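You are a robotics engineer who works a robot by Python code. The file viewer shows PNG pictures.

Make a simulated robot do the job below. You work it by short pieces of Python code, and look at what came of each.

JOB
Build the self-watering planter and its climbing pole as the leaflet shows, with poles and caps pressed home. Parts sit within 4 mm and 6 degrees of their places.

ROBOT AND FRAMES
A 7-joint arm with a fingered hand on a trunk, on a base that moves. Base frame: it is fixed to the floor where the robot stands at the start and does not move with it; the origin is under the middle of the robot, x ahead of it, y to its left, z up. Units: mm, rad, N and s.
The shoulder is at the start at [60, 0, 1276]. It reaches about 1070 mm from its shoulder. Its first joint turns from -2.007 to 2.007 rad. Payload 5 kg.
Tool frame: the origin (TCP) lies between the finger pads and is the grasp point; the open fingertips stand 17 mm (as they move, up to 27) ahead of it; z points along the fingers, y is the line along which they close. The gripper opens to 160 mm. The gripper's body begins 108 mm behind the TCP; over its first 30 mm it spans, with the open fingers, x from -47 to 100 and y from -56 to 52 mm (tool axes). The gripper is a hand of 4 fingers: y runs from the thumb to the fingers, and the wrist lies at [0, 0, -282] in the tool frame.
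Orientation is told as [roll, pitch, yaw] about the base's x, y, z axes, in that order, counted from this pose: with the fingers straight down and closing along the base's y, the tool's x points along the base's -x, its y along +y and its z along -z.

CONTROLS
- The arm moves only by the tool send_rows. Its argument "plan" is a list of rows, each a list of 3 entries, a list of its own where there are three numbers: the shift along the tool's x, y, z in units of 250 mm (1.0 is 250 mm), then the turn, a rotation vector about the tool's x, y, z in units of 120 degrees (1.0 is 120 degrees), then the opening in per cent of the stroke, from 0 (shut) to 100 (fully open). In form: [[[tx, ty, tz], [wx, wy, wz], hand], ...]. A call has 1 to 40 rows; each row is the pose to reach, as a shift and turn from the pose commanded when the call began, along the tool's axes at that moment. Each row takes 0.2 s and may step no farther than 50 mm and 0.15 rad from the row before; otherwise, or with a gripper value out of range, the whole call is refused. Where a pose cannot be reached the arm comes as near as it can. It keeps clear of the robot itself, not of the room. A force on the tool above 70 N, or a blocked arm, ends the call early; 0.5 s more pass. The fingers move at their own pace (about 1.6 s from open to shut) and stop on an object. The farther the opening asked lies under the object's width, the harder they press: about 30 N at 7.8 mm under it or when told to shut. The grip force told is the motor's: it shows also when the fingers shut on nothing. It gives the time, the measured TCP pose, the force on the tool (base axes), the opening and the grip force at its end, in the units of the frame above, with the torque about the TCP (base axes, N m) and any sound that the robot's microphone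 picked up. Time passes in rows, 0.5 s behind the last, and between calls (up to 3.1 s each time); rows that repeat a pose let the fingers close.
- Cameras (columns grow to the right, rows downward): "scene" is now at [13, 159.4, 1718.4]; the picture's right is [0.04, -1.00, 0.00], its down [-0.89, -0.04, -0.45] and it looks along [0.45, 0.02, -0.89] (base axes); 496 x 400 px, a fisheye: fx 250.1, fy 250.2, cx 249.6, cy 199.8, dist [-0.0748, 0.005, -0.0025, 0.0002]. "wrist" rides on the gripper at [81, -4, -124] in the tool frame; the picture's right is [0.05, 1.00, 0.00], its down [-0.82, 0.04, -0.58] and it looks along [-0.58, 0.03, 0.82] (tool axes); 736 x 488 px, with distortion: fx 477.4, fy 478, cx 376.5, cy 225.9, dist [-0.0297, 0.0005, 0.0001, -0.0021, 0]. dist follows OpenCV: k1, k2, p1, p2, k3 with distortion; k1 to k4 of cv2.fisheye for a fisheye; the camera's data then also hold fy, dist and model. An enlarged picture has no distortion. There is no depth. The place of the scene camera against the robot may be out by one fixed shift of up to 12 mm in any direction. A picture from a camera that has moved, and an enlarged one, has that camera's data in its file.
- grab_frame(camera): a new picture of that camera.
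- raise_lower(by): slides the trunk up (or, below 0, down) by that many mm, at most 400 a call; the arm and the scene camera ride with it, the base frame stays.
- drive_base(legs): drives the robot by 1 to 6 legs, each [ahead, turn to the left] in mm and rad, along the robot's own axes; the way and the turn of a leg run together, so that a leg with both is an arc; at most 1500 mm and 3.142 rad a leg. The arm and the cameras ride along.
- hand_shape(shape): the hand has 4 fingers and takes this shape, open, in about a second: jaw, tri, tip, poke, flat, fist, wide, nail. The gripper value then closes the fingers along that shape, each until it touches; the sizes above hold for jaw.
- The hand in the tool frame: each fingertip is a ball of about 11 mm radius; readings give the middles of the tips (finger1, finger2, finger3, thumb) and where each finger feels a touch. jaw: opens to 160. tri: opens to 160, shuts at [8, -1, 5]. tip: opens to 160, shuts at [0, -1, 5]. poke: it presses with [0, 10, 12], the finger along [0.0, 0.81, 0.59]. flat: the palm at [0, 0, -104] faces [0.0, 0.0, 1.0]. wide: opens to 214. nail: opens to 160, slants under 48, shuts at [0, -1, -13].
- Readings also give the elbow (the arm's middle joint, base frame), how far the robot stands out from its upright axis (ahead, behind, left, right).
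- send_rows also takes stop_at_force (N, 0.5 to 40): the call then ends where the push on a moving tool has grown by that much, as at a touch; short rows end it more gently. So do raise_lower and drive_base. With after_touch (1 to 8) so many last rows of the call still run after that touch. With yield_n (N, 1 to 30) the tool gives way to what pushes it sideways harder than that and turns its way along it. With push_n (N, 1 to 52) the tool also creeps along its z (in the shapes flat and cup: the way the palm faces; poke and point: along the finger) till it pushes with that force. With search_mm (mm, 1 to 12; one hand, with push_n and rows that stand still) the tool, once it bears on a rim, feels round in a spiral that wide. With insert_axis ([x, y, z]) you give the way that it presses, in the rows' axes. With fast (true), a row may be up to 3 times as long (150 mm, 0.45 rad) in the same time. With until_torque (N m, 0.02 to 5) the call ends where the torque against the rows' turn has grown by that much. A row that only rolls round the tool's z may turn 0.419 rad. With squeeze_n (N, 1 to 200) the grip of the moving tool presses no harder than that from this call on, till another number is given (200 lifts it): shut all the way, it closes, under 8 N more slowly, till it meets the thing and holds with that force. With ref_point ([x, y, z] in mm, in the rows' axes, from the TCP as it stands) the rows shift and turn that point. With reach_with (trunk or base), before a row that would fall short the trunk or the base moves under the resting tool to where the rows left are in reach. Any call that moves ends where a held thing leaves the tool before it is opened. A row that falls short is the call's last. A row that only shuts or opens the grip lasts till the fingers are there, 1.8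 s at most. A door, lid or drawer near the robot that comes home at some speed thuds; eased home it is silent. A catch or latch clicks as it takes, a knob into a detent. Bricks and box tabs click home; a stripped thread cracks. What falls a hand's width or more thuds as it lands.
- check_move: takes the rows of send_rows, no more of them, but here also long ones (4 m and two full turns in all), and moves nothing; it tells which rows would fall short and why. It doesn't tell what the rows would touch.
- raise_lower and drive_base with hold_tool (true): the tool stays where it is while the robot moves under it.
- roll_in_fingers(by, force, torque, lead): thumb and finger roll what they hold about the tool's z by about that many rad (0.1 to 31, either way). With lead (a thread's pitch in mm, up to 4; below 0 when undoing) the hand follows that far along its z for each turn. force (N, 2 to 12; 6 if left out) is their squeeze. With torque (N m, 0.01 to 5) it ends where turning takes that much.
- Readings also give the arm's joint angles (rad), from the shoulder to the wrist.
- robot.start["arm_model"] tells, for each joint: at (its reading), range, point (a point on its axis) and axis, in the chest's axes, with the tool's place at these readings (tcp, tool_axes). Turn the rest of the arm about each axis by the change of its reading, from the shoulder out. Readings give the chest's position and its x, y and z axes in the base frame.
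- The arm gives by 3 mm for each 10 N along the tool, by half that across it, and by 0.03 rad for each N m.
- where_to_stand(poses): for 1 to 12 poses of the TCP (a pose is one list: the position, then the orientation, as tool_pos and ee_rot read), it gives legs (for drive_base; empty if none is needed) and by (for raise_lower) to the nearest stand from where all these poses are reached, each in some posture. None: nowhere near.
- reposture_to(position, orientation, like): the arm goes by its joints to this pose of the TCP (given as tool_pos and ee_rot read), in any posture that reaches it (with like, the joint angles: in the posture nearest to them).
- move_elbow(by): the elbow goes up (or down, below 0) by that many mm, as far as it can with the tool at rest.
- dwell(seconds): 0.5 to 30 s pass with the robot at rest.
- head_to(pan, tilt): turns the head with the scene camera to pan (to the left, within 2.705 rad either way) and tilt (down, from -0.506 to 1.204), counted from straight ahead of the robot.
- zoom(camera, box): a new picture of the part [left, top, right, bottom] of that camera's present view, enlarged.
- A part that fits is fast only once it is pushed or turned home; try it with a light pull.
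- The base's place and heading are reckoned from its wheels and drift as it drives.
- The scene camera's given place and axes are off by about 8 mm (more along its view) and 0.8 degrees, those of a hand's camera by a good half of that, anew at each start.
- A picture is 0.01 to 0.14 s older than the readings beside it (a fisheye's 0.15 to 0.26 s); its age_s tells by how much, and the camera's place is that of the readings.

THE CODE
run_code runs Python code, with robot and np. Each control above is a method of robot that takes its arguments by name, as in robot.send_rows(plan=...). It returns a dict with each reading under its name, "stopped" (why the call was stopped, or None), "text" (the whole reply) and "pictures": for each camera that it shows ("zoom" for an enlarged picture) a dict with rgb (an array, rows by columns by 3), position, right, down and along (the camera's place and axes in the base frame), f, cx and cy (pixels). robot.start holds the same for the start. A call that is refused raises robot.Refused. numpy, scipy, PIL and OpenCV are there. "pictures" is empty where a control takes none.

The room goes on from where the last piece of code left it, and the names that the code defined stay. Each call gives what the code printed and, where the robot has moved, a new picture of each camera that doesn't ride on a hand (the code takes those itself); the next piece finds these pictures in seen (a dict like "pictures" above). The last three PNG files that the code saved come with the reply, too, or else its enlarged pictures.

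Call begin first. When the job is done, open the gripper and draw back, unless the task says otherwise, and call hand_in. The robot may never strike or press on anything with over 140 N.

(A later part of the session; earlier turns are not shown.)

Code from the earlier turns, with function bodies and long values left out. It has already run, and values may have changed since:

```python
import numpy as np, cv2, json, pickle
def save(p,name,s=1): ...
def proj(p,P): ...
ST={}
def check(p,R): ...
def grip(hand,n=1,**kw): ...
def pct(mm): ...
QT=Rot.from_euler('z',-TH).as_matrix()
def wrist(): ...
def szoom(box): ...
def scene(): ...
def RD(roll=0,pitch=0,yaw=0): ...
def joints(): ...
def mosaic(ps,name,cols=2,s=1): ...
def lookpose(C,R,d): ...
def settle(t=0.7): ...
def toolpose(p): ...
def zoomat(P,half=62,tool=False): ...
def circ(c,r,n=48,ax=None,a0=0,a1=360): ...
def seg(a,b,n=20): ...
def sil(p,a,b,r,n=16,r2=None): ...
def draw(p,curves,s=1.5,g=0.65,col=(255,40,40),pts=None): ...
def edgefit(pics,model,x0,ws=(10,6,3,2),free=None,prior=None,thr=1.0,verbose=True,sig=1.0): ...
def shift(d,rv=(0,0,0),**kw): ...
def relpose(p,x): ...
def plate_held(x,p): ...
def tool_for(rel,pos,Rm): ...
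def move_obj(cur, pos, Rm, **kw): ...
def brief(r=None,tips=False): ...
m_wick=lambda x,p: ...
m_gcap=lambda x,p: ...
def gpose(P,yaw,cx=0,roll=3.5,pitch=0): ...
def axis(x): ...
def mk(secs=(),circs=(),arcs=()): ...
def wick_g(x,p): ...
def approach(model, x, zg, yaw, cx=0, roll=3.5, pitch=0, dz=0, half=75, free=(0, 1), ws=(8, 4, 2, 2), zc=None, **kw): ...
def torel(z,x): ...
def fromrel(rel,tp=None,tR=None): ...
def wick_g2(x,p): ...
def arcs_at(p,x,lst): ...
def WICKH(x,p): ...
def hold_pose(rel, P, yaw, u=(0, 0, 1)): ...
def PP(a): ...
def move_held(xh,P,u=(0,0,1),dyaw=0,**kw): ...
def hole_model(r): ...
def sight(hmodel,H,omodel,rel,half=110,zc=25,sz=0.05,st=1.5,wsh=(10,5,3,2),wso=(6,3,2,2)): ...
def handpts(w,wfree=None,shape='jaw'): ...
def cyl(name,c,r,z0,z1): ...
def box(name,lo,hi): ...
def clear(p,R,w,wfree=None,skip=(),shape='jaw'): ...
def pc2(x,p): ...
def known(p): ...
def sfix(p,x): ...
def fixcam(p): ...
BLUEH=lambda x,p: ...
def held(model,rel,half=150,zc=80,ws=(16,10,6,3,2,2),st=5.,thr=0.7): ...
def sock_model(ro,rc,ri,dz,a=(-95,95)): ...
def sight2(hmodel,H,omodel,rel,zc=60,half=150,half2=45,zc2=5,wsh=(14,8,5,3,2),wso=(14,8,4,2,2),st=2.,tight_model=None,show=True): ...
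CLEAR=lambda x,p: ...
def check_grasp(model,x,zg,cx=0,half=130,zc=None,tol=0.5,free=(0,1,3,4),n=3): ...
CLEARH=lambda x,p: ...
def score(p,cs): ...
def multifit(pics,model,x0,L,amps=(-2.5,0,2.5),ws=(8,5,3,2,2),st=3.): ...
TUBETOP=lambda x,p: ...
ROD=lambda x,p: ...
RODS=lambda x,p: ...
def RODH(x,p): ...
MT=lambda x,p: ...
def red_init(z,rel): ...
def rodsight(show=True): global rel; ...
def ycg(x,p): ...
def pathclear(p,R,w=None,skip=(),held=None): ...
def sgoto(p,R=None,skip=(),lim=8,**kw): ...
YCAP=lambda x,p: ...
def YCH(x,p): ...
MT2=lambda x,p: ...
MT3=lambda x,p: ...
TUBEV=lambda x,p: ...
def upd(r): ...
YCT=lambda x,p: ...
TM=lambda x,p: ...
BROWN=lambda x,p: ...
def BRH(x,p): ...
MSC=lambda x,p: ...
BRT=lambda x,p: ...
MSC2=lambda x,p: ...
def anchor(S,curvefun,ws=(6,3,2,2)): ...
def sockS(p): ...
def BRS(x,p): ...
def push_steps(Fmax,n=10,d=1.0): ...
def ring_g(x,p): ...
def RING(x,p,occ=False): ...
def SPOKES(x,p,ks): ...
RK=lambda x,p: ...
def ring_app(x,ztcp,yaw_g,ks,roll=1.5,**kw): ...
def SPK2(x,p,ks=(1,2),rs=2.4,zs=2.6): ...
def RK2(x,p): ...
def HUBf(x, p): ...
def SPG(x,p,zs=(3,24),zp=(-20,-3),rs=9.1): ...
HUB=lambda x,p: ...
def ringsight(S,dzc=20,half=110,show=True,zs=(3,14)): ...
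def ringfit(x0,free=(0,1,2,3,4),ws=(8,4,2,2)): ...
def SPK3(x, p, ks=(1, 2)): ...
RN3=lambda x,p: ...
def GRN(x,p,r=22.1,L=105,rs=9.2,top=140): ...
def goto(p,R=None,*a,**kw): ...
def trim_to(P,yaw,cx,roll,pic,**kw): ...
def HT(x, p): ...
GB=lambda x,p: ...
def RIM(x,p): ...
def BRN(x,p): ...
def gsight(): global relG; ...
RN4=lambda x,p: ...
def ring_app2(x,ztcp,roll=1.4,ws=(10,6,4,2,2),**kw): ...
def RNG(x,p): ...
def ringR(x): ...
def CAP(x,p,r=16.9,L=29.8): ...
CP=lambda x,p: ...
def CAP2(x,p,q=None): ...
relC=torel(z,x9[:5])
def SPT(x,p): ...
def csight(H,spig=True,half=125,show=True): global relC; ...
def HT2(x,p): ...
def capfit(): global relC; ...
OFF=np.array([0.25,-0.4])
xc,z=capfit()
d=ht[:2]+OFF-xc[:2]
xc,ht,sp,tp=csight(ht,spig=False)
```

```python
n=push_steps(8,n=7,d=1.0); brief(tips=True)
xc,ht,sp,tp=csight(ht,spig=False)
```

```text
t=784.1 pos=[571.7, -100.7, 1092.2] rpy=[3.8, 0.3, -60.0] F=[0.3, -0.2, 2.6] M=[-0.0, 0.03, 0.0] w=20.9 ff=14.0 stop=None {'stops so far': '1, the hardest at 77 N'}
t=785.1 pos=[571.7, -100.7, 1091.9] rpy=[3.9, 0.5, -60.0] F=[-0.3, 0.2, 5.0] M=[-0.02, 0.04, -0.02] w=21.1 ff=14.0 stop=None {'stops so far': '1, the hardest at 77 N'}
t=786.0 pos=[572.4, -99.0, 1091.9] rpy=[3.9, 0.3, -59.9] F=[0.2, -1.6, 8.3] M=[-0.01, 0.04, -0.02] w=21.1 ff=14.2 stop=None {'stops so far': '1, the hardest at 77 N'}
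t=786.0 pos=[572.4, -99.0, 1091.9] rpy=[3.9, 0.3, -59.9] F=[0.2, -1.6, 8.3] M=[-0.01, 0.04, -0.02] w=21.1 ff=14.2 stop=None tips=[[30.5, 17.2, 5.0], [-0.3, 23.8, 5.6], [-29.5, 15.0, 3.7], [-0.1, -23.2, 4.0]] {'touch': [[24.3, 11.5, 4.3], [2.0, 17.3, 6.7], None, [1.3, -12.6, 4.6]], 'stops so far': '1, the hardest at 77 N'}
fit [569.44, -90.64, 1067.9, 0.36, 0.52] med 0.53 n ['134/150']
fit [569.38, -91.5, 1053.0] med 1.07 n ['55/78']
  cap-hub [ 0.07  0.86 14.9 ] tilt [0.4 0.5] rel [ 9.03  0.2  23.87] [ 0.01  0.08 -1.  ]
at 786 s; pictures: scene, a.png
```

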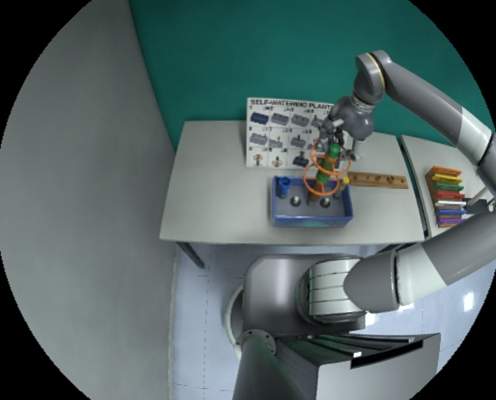

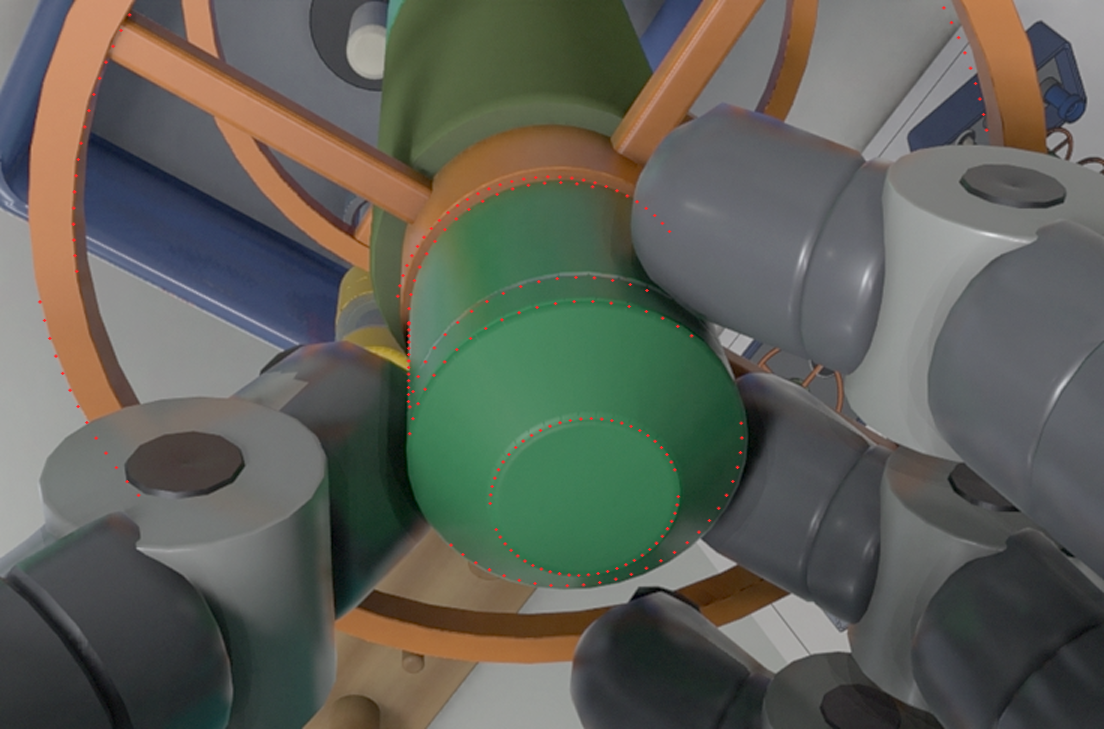

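```python
grip(pct(3),n=3,squeeze_n=25); settle(0.5); brief(tips=True)
for i in range(5):
    F=QT@np.array(ST['r']['mean force'])
    if F[2]>13: break
    shift([np.clip(0.2*F[0],-0.5,0.5),np.clip(0.2*F[1],-0.5,0.5),-1.0]); settle(0.5); brief()
print(ST['r']['text'][-400:])
z=zoomat([569.5,-91,1070],75); save(z,'a.png',1.5)
sc=scene(); u,v=proj(sc,[569,-91,1075])[0]; sz=szoom([u-36,v-36,u+40,v+40]); save(sz,'b.png',1.8)
```

```text
t=786.7 pos=[572.2, -99.5, 1091.7] rpy=[4.1, 0.3, -59.9] F=[-0.4, -1.6, 6.0] M=[0.03, 0.01, -0.02] w=20.6 ff=25.2 stop=None tips=[[30.5, 17.2, 5.0], [-0.3, 23.8, 5.6], [-29.8, 9.6, 1.4], [0.1, -21.8, 4.3]] {'touch': [[24.0, 10.9, 3.5], [2.6, 17.4, 5.3], None, [1.5, -13.3, 3.7]], 'stops so far': '1, the hardest at 77 N'}
t=787.2 pos=[572.2, -99.5, 1091.7] rpy=[4.1, 0.3, -59.9] F=[-0.7, -1.0, 5.4] M=[0.04, -0.0, 0.01] w=20.7 ff=25.0 stop=None tips=[[30.5, 17.2, 5.0], [-0.3, 23.8, 5.6], [-29.9, 9.1, 1.8], [0.1, -21.8, 4.3]] {'touch': [[24.2, 11.2, 4.1], [2.0, 17.3, 6.3], None, [1.6, -13.0, 3.9]], 'stops so far': '1, the hardest at 77 N'}
t=788.0 pos=[572.3, -99.8, 1090.6] rpy=[4.1, 0.3, -59.9] F=[0.1, -1.0, 7.8] M=[0.07, -0.01, -0.04] w=20.5 ff=24.9 stop=None {'stops so far': '1, the hardest at 77 N'}
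   >> t 788.3 {'heard': 'snap'}
t=788.8 pos=[572.2, -100.0, 1090.5] rpy=[4.2, 0.3, -59.9] F=[-0.1, -0.8, 10.6] M=[0.11, 0.05, 0.02] w=20.6 ff=24.9 stop=None {'stops so far': '1, the hardest at 77 N'}
t=789.7 pos=[572.5, -100.1, 1090.3] rpy=[4.2, 0.3, -59.9] F=[-1.8, -1.0, 13.8] M=[0.1, -0.0, -0.02] w=20.6 ff=25.0 stop=None {'stops so far': '1, the hardest at 77 N'}
599, 0.822, 1.899, 2.178, -1.243, 1.553, -0.354]
elbow: [313.0, -233.8, 1418.6]
trunk travel left (down, up): [-756.0, 234.0]
robot x, y, heading: [140.4, 1.9, 0.323]
stands out: [515.0, 302.0, 345.0, 365.0]
chest position: [139.3, 0.3, 1147.5]
chest axes: [[0.9501, 0.312, 0.0007], [-0.312, 0.9501, 0.0001], [-0.0006, -0.0003, 1.0]]
head pan, tilt: [0.04, 1.105]
stops so far: 1, the hardest at 77 N
at 790 s; pictures: scene, a.png, b.png
```

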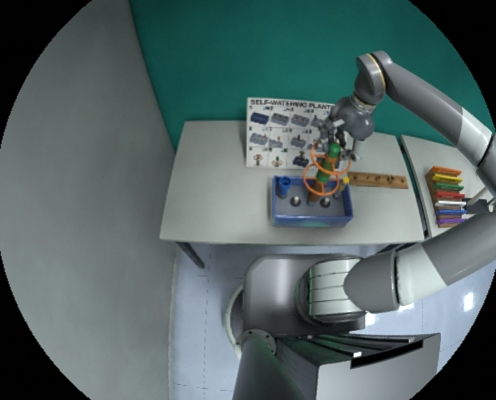

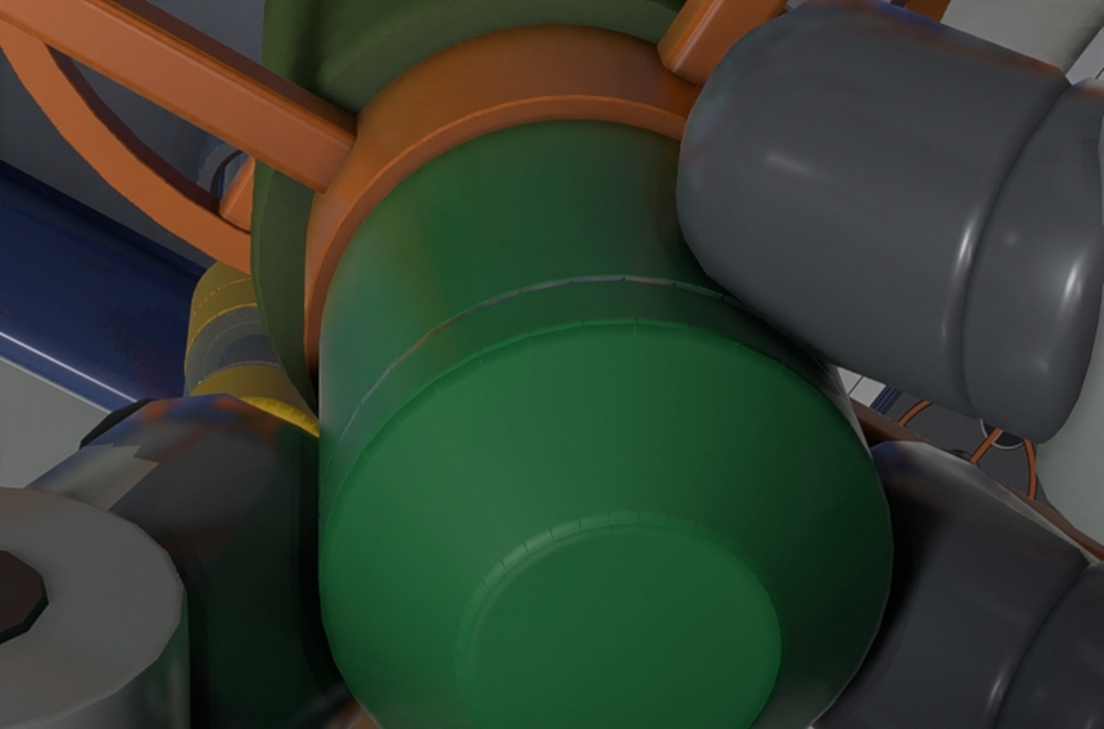

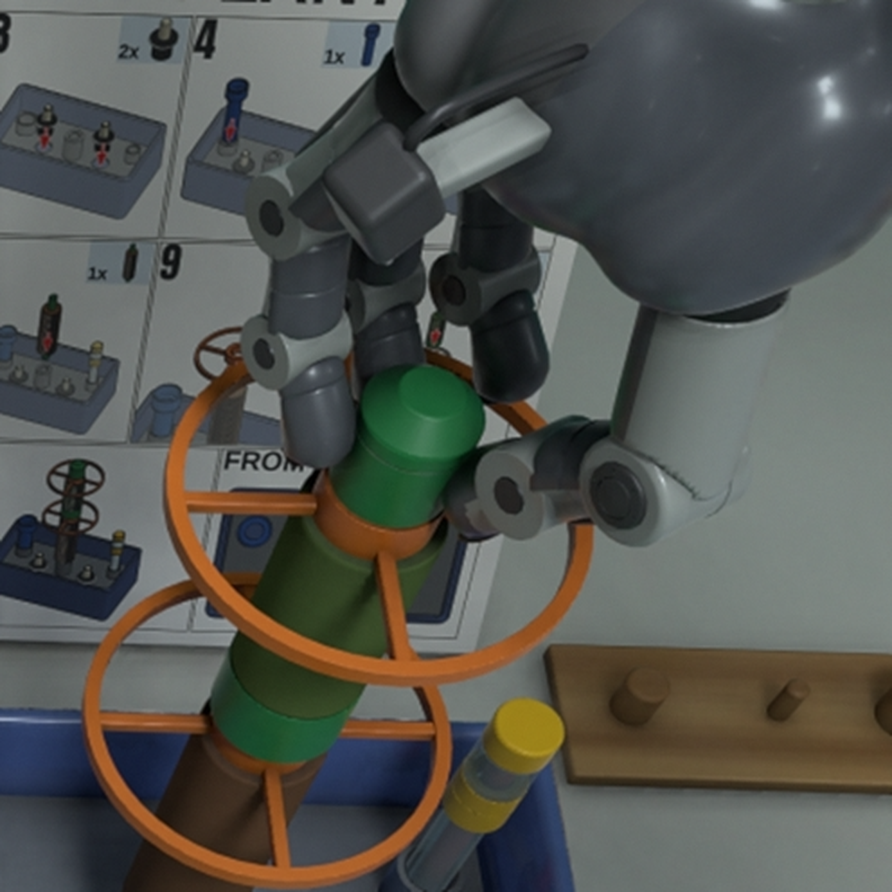

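```python
for i in range(6):
    F=QT@np.array(ST['r']['mean force'])
    if F[2]<2.5: break
    shift([np.clip(0.2*F[0],-0.5,0.5),np.clip(0.2*F[1],-0.5,0.5),min(2.0,max(1.0,F[2]*0.2))]); settle(0.5); brief()
grip(pct(38),n=2,squeeze_n=14); grip(pct(54),n=2); settle(0.5); brief(tips=True)
goto(ST['p']+[0,0,20],ST['R'],step=6,quiet=True); brief()
goto(ST['p']+[0,0,55],ST['R'],step=20,quiet=True); settle(0.6); brief()
cyl('gcap',[569.6,-91],18,1066,1107)
z=zoomat([569.5,-91,1070],130); save(z,'a.png',1.5)
sc=scene(); u,v=proj(sc,[569,-91,930])[0]; sz=szoom([u-52,v-52,u+48,v+48]); save(sz,'b.png',2)
```

```text
t=790.5 pos=[572.3, -100.2, 1090.6] rpy=[4.2, 0.3, -59.9] F=[-0.3, -0.3, 8.7] M=[0.09, -0.03, 0.01] w=20.6 ff=25.2 stop=None {'stops so far': '1, the hardest at 77 N'}
t=791.4 pos=[572.2, -100.2, 1090.8] rpy=[4.2, 0.3, -59.9] F=[-0.0, -0.4, 6.1] M=[0.05, 0.0, -0.03] w=20.6 ff=24.8 stop=None {'stops so far': '1, the hardest at 77 N'}
t=792.3 pos=[570.4, -100.6, 1090.0] rpy=[4.1, 0.3, -59.9] F=[-0.2, -0.3, 4.0] M=[0.05, -0.06, -0.01] w=20.5 ff=24.8 stop=None {'stops so far': '1, the hardest at 77 N'}
t=793.4 pos=[570.9, -100.2, 1092.0] rpy=[3.9, 0.2, -59.9] F=[0.4, -0.2, 2.2] M=[0.02, 0.03, -0.05] w=19.5 ff=17.5 stop=None {'stops so far': '1, the hardest at 77 N'}
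t=794.7 pos=[571.3, -101.0, 1092.1] rpy=[3.9, 0.2, -59.9] F=[0.1, 0.0, 1.0] M=[0.01, -0.0, -0.02] w=36.9 ff=0.0 stop=None tips=[[30.1, 29.1, 5.4], [-0.7, 29.8, 6.8], [-30.5, 29.6, 6.2], [0.7, -32.1, 4.9]] {'stops so far': '1, the hardest at 77 N'}
t=795.7 pos=[571.3, -101.0, 1092.1] rpy=[3.9, 0.2, -59.9] F=[-0.1, 0.1, -0.1] M=[-0.03, 0.01, 0.0] w=53.5 ff=0.1 stop=None tips=[[29.8, 37.4, 6.1], [0.4, 37.2, 5.8], [-30.1, 36.8, 6.2], [0.3, -39.3, 4.1]] {'stops so far': '1, the hardest at 77 N'}
t=796.2 pos=[571.3, -101.0, 1092.1] rpy=[3.9, 0.2, -59.9] F=[-0.3, 0.1, 0.2] M=[0.0, 0.01, -0.01] w=53.5 ff=0.1 stop=None tips=[[29.8, 37.4, 6.1], [0.4, 37.2, 5.8], [-30.1, 36.8, 6.2], [0.3, -39.3, 4.1]] {'stops so far': '1, the hardest at 77 N'}
t=797.5 pos=[572.3, -102.1, 1110.7] rpy=[3.9, 0.2, -59.9] F=[-0.8, -0.1, -0.7] M=[-0.04, 0.03, 0.01] w=53.5 ff=0.1 stop=None {'stops so far': '1, the hardest at 77 N'}
t=799.1 pos=[570.9, -101.7, 1165.8] rpy=[3.9, 0.2, -59.9] F=[0.1, -0.1, -0.2] M=[0.05, -0.02, -0.01] w=53.6 ff=0.1 stop=None {'stops so far': '1, the hardest at 77 N'}
at 799 s; pictures: scene, a.png, b.png
```

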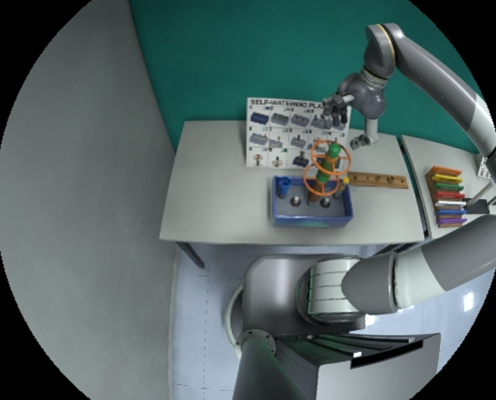

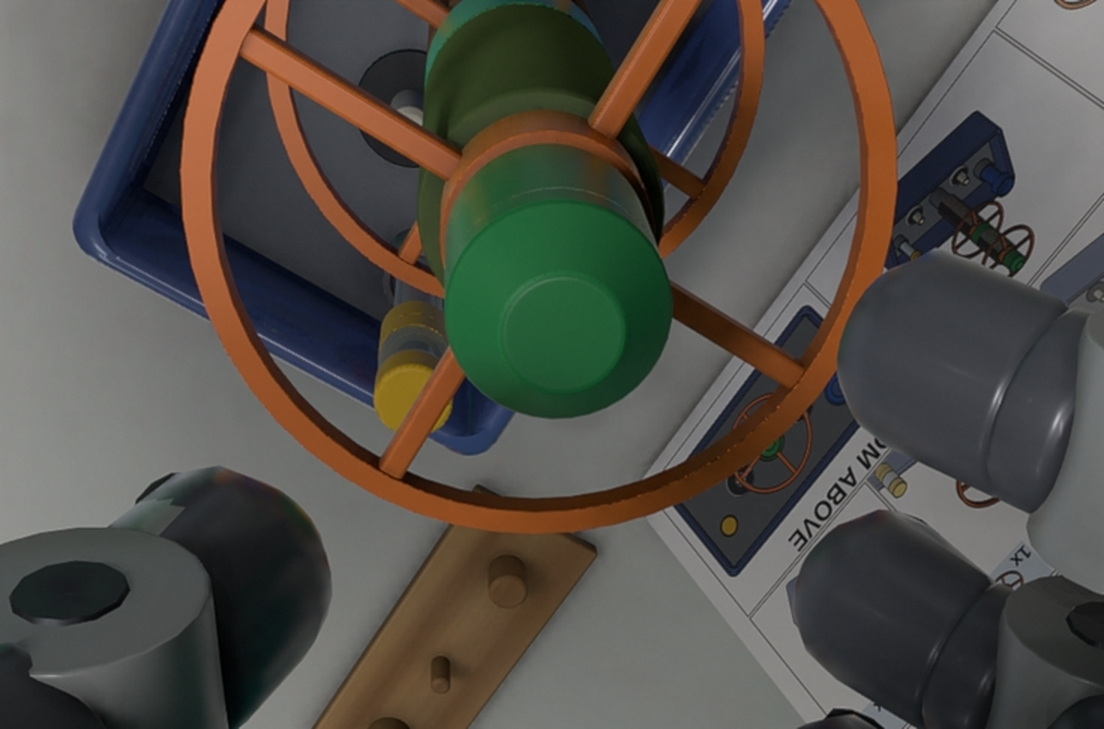

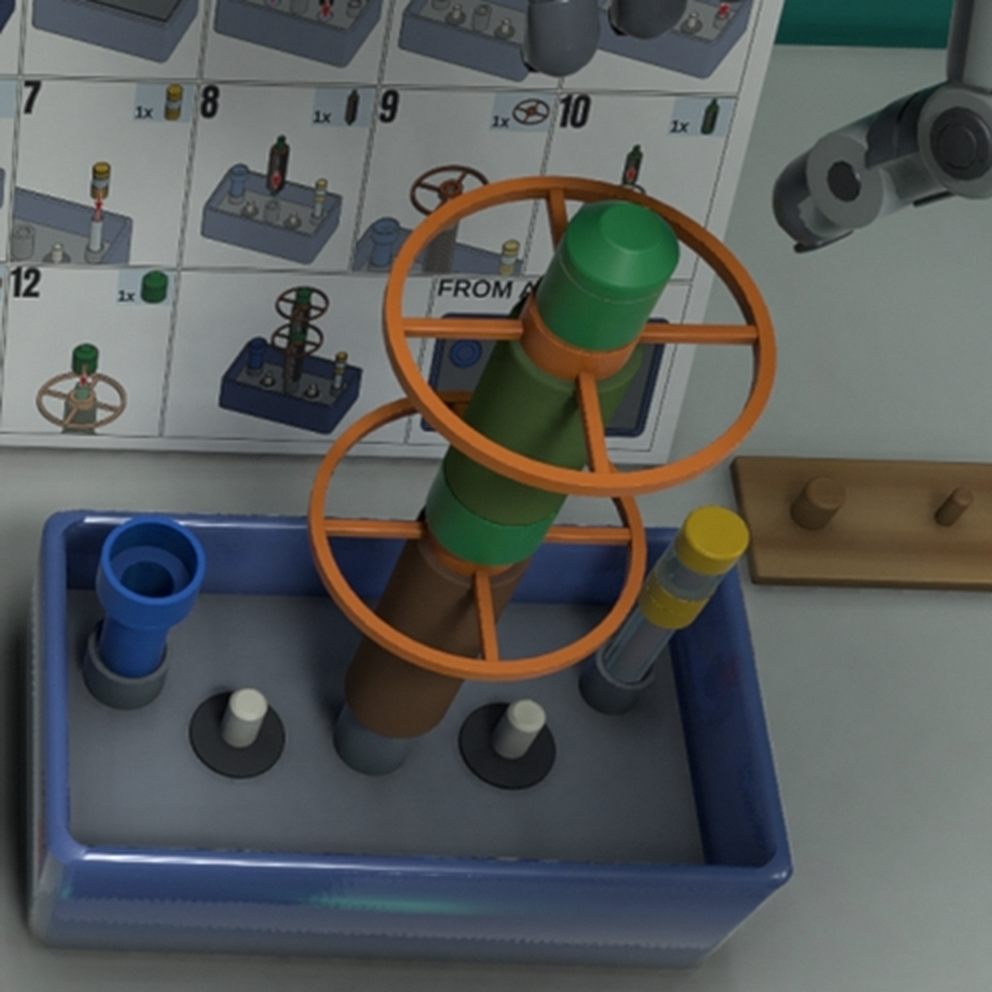

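```python
for C,rpy,d in (([569,-91,900],(0,0,-90),430),([598,-200,830],(0,0,-170),300),([598,-200,830],(0,0,-135),300),([569,-91,900],(0,0,0),430),([598,15,800],(0,0,-90),330),([569,-91,900],(0,-15,-90),430),([569,-91,900],(0,15,-90),430)):
    R=RD(*rpy); p=lookpose(np.array(C,float),R,d); p=p[0] if isinstance(p,tuple) else p
    print(C,rpy,np.round(p),clear(p,R,54),check(p,R)[:45].replace('\n',' '))
```

```text
[569, -91, 900] (0, 0, -90) [ 561.   76. 1127.] [('ring2', 82.3), ('gcap', 111.5)] every row is in reach fingertips at the last 
[598, -200, 830] (0, 0, -170) [ 688. -180.  951.] [('ring2', 21.5), ('ring1', 44.8)] every row is in reach fingertips at the last 
[598, -200, 830] (0, 0, -135) [ 660. -132.  951.] [('ring2', -14.4), ('ring1', -8.4)] every row is in reach fingertips at the last 
[569, -91, 900] (0, 0, 0) [ 402.  -99. 1127.] [('ring2', 82.9), ('gcap', 112.2)] every row is in reach fingertips at the last 
[598, 15, 800] (0, 0, -90) [593. 124. 945.] [('blue', 89.5), ('ring2', 101.6)] every row is in reach fingertips at the last 
[569, -91, 900] (0, -15, -90) [ 561.  129. 1076.] [('ring2', 117.9), ('pole2', 159.7)] every row is in reach fingertips at the last 
[569, -91, 900] (0, 15, -90) [ 561.   11. 1163.] [('gcap', 63.9), ('ring2', 71.8)] every row is in reach fingertips at the last
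at 799 s; pictures: scene
```

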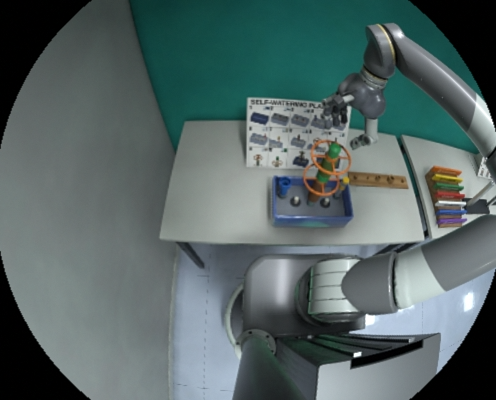

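```python
goto(ST['p']+[0,0,20],ST['R'],quiet=True); grip(100,n=3)
sgoto([561,110,1185],RD(0,0,-90),quiet=True); sgoto([561,125,1140],RD(0,0,-90),quiet=True); settle(0.7); brief(); joints()
vA=wrist(); zA=zoomat([585,-91,900],200)
sgoto([520,90,1185],RD(0,0,-70),quiet=True)
sgoto([400,-95,1185],RD(0,0,0),quiet=True); sgoto([385,-95,1150],RD(0,0,0),quiet=True); settle(0.7); brief(); joints()
vB=wrist(); zB=zoomat([569,-91,900],200)
save(zA,'a.png',1.5); save(zB,'b.png',1.5)
```

```text
t=801.4 pos=[571.4, -100.4, 1184.7] rpy=[3.9, 0.2, -59.9] F=[0.0, 0.1, 0.1] M=[0.0, 0.0, 0.01] w=159.6 ff=0.1 stop=None tips=[[29.6, 91.5, 6.2], [0.5, 90.0, 7.3], [-30.0, 89.6, 7.4], [-0.2, -93.7, 4.0]] {'stops so far': '1, the hardest at 77 N'}
t=804.5 pos=[558.9, 123.4, 1141.4] rpy=[0.1, 0.2, -90.1] F=[0.1, 0.2, 0.1] M=[-0.01, -0.01, -0.04] w=159.9 ff=0.1 stop=None {'stops so far': '1, the hardest at 77 N'}
q [1.147, 0.354, 1.806, 2.0, -0.789, 1.475, 0.368] elbow [ 277. -145. 1515.] chest [ 134.2  -43.3 1146.7]
t=809.3 pos=[384.6, -97.2, 1150.1] rpy=[-0.3, 0.1, -0.1] F=[-0.0, -0.4, 0.0] M=[0.01, -0.0, 0.05] w=159.9 ff=0.1 stop=None {'stops so far': '1, the hardest at 77 N'}
q [1.723, 1.23, 2.494, 2.426, -1.466, 2.297, -1.408] elbow [ 167. -397. 1307.] chest [ 134.1  -43.5 1146.8]
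at 809 s; pictures: scene, a.png, b.png
```

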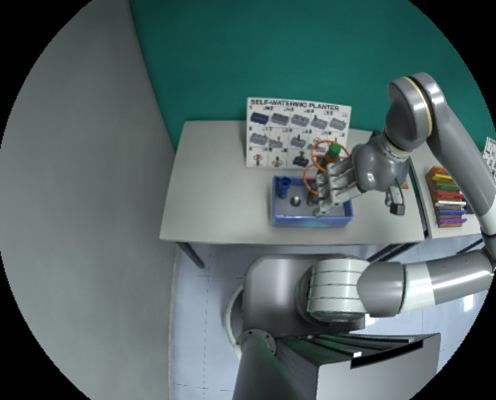

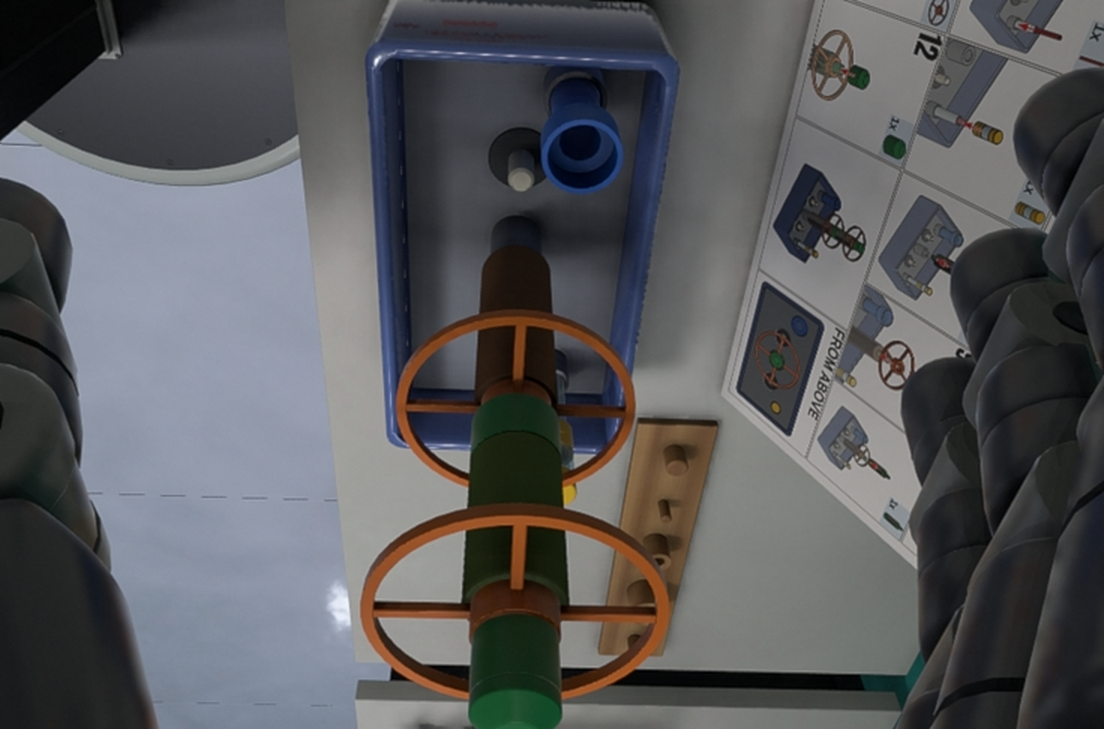

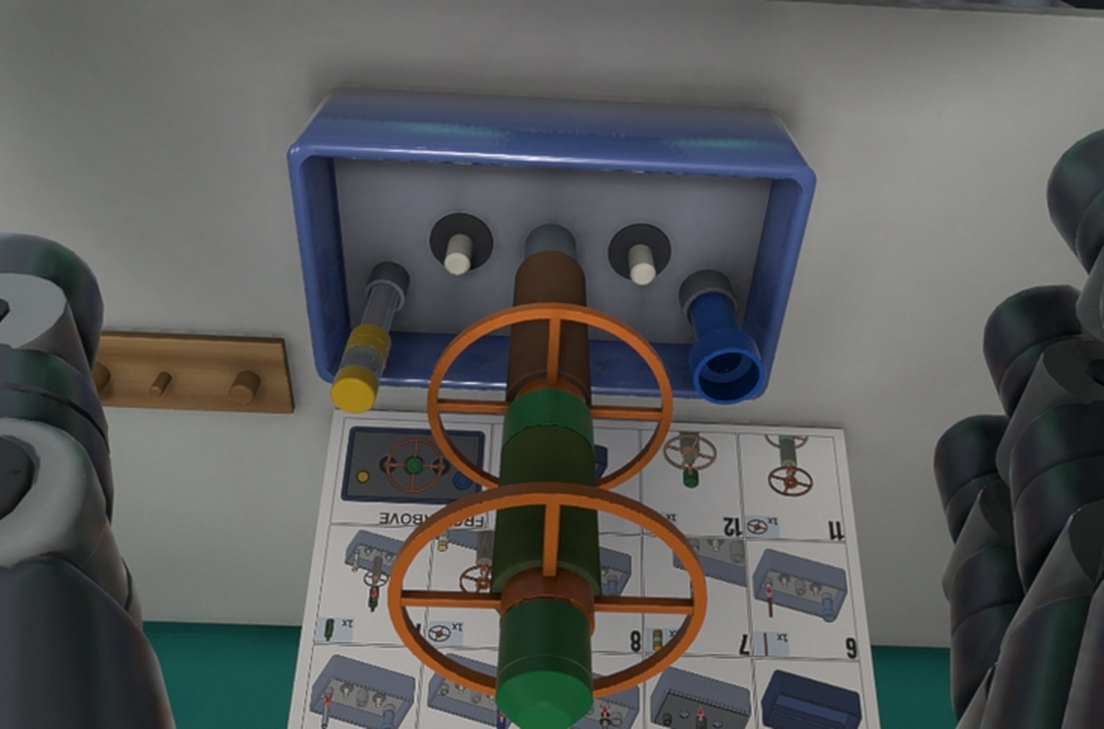

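```python
def CYLS(r,z0,z1):
    return lambda x,p: sil(p,np.array([x[0],x[1],z0]),np.array([x[0],x[1],z1]),r,n=14)
res={}
for nm,r,z0,z1,c in (('socket',17,770,790,(568.5,-92)),('brown low',22.1,815,850,(568.5,-92)),('brown high',22.1,890,930,(569,-91.5)),('green low',22.1,952,985,(569,-91.5)),('green high',22.1,1020,1050,(569,-91.5)),('cap',16.95,1070,1092,(569.5,-91.5))):
    a=edgefit([zA],CYLS(r,z0,z1),np.array(c,float),ws=(5,3,2,2),free=[0],thr=0.4,verbose=False); b=edgefit([zB],CYLS(r,z0,z1),np.array(c,float),ws=(5,3,2,2),free=[1],thr=0.4,verbose=False)
    res[nm]=np.array([a[0],b[1]]); print(nm,res[nm].round(1),(res[nm]-res['socket']).round(1))
zg=zoomat([598.7,-200.5,830],55); zb=zoomat([598,15,810],55); zw=zoomat([568,-93,775],75)
mosaic([zg,zb],'a.png'); save(zw,'b.png',1.5)
```

```text
socket [568.4 -91.5] [0. 0.]
brown low [568.3 -91.6] [-0.  -0.1]
brown high [568.5 -91.5] [0.2 0. ]
green low [568.8 -91.4] [0.4 0.1]
green high [568.8 -91.3] [0.4 0.2]
cap [568.7 -91.2] [0.3 0.3]
at 809 s; pictures: a.png, b.png
```

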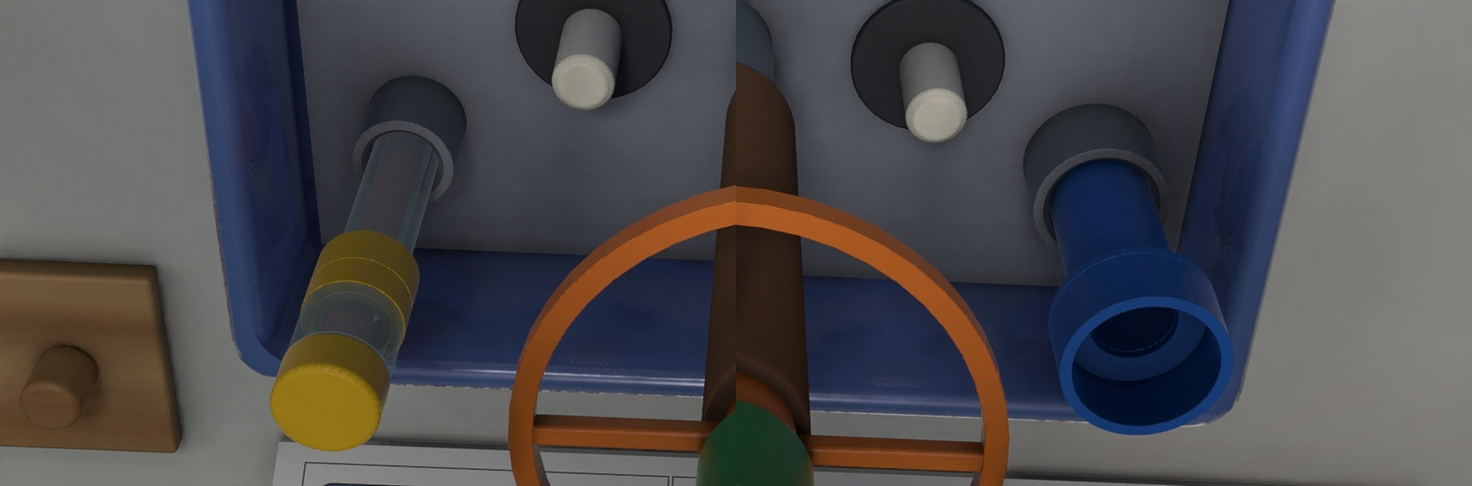

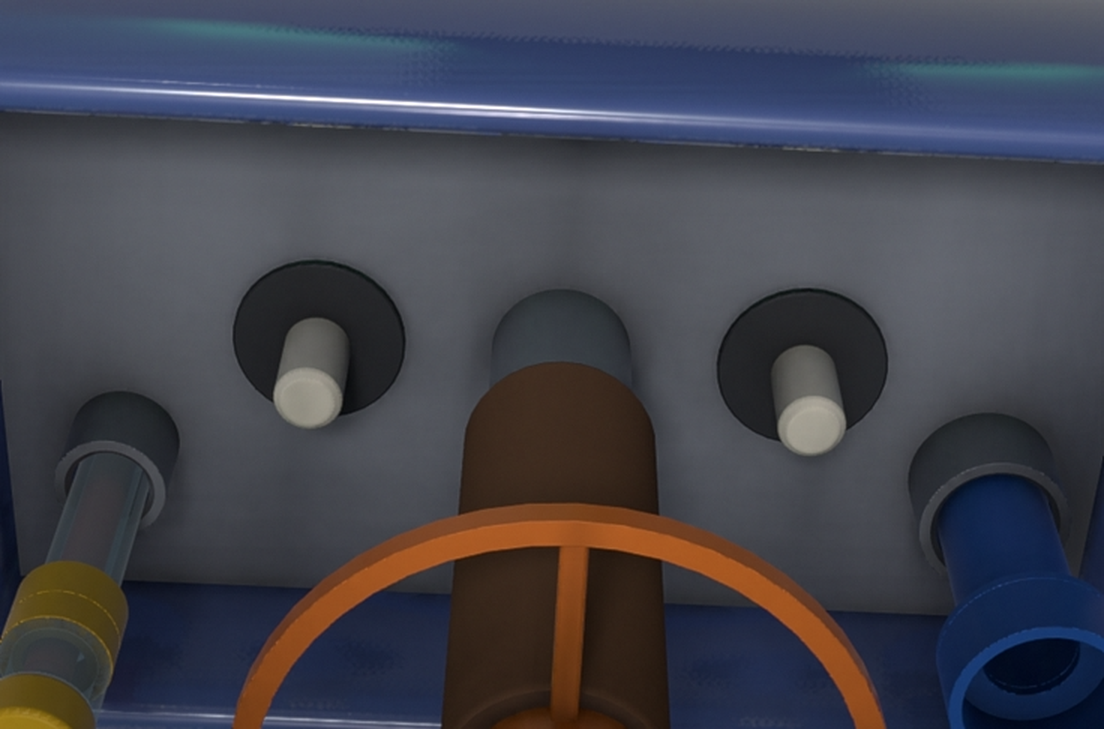

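```python
def TOPC(z_): 
    return lambda x,p:[circ(np.array([x[0],x[1],z_]),x[2],48,np.eye(3),0,360)]
def BASEC(z_):
    def f(x,p):
        v=p['position']-np.array([x[0],x[1],z_]); a=np.degrees(np.arctan2(v[1],v[0]))
        return [circ(np.array([x[0],x[1],z_]),x[2],30,np.eye(3),a-80,a+80)]
    return f
def FARC(z_):
    def f(x,p):
        v=p['position']-np.array([x[0],x[1],z_]); a=np.degrees(np.arctan2(v[1],v[0]))
        return [circ(np.array([x[0],x[1],z_]),x[2],40,np.eye(3),a+85,a+275)]
    return f
g0=edgefit([zg],BASEC(765.4),np.array([598.7,-200,14.]),ws=(14,8,4,2,2),thr=0.4); g1=edgefit([zg],FARC(895.5),np.array([598.7,-200,12.5]),ws=(20,12,6,3,2),thr=0.5)
b0=edgefit([zb],BASEC(765.4),np.array([598,16,18.]),ws=(14,8,4,2,2),thr=0.4); b1=edgefit([zb],FARC(862),np.array([598,16,21.]),ws=(20,12,6,3,2),thr=0.5)
print('gauge top - socket',(g1-g0)[:2].round(1),' fill top - socket',(b1-b0)[:2].round(1))
mosaic([draw(zg,BASEC(765.4)(g0,zg)+FARC(895.5)(g1,zg),1),draw(zb,BASEC(765.4)(b0,zb)+FARC(862)(b1,zb),1)],'a.png')
# tub rim outline as it stood when the plate went in
cs=[seg(np.array(a+[819.]),np.array(b+[819.]),40) for a,b in (([483,-244],[483,58]),([653,-244],[653,58]),([483,-244],[653,-244]),([483,58],[653,58]))]
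save(draw(zB,cs,1.5),'b.png')
```

```text
fit [598.89, -199.51, 13.47] med 0.02 n ['31/31']
fit [599.22, -199.39, 12.39] med 0.13 n ['41/41']
fit [598.64, 16.86, 18.53] med 0.03 n ['31/31']
fit [599.36, 17.41, 18.09] med 0.05 n ['41/41']
gauge top - socket [0.3 0.1]  fill top - socket [0.7 0.6]
at 809 s; pictures: a.png, b.png
```

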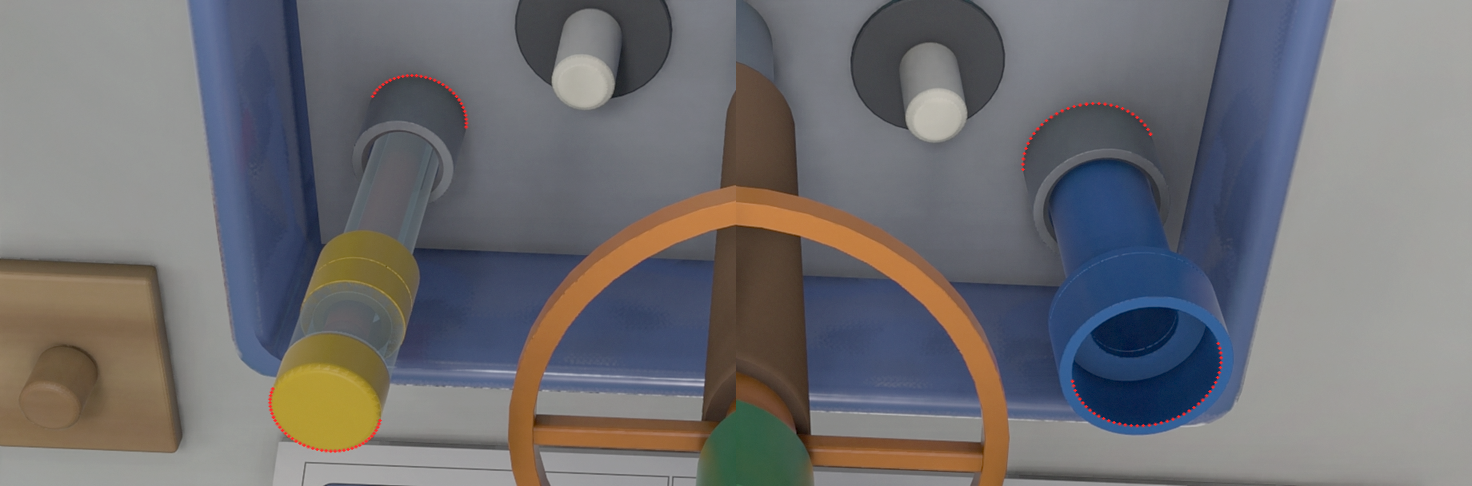

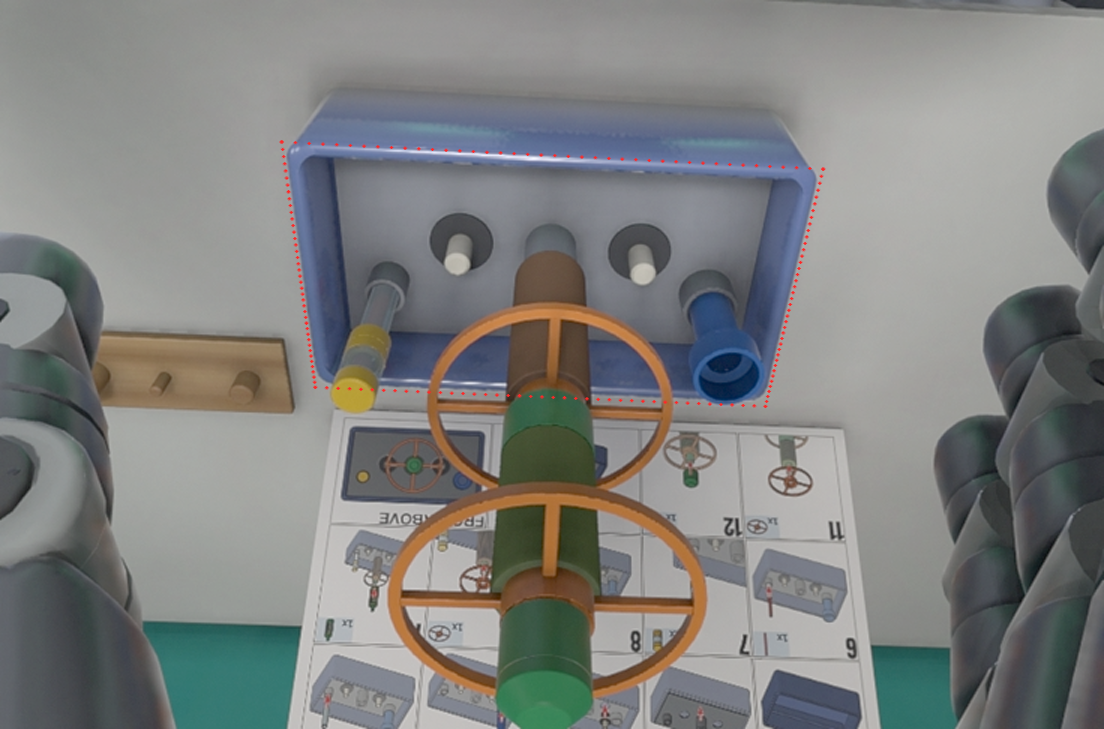

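```python
print(check([520,-350,1230],RD(0,0,-30))[:60])
sgoto([400,-130,1220],RD(0,0,-5),quiet=True)
sgoto([540,-370,1230],RD(0,0,-30),quiet=True); settle(3); brief(); joints()
print(clear(ST['p'],ST['R'],160))
sc=scene(); u,v=proj(sc,[569,-91,930])[0]; sz=szoom([u-52,v-52,u+48,v+48]); save(sz,'a.png',2)
sz=szoom([340,110,496,235]); save(sz,'b.png',1.5)
```

```text
every row is in reach
fingertips at the last pose, as now be
t=815.2 pos=[539.8, -370.9, 1231.8] rpy=[-0.2, 0.1, -30.1] F=[0.1, -0.2, -0.1] M=[0.01, 0.02, 0.03] w=159.9 ff=0.0 stop=None {'stops so far': '1, the hardest at 77 N'}
q [1.78, 0.946, 1.93, 1.599, -1.778, 2.34, -1.883] elbow [ 167. -348. 1383.] chest [ 134.1  -43.5 1146.6]
[('ring2', 189.6), ('gcap', 192.9)]
at 815 s; pictures: scene, a.png, b.png
```

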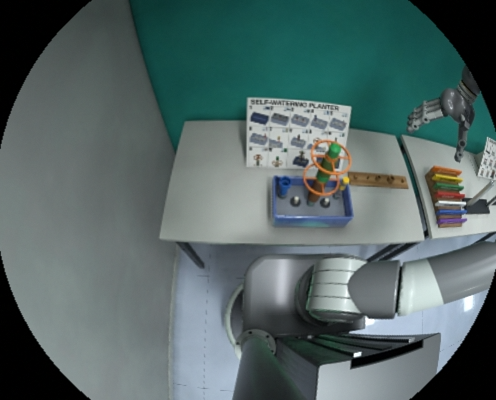

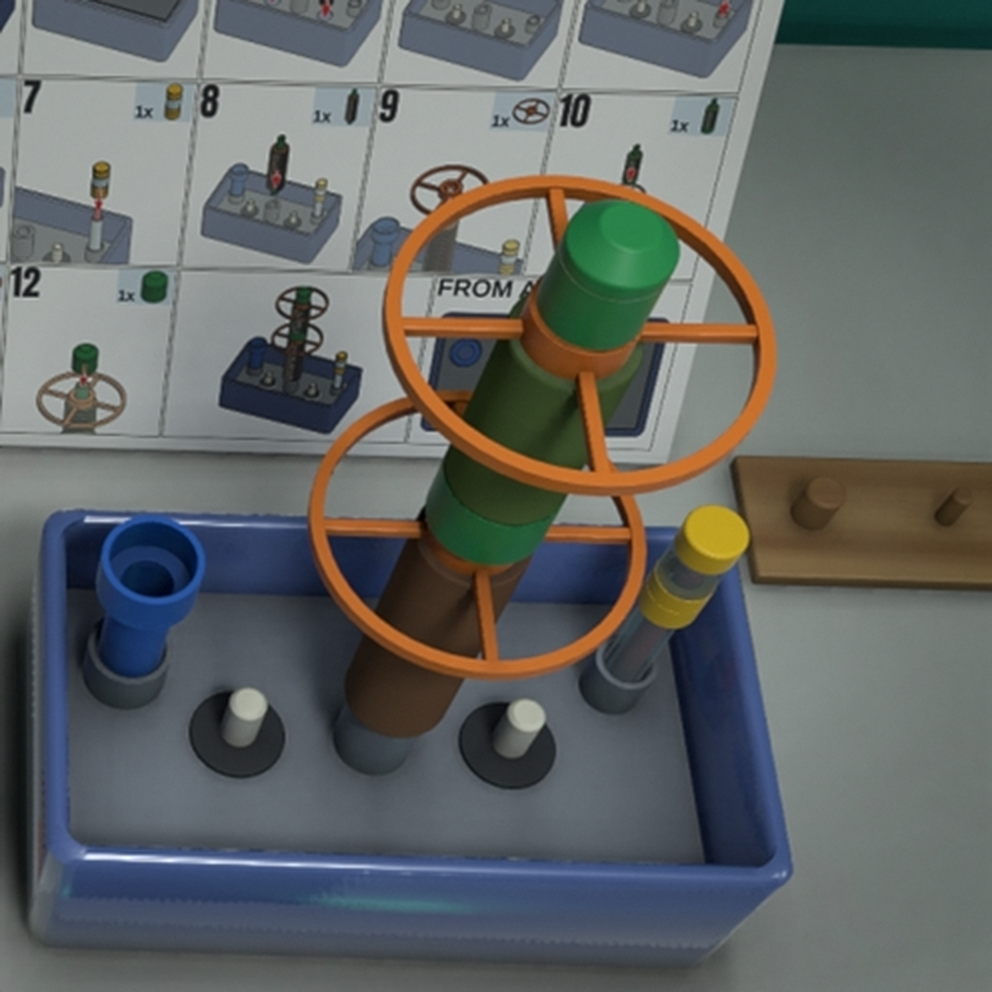

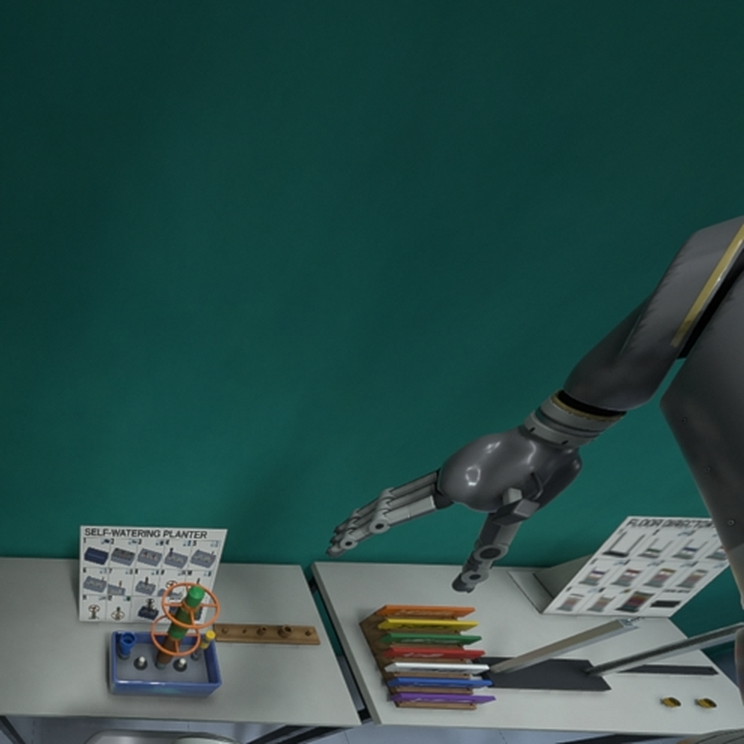

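Request:
hand_in()

```text
Handed in.
```

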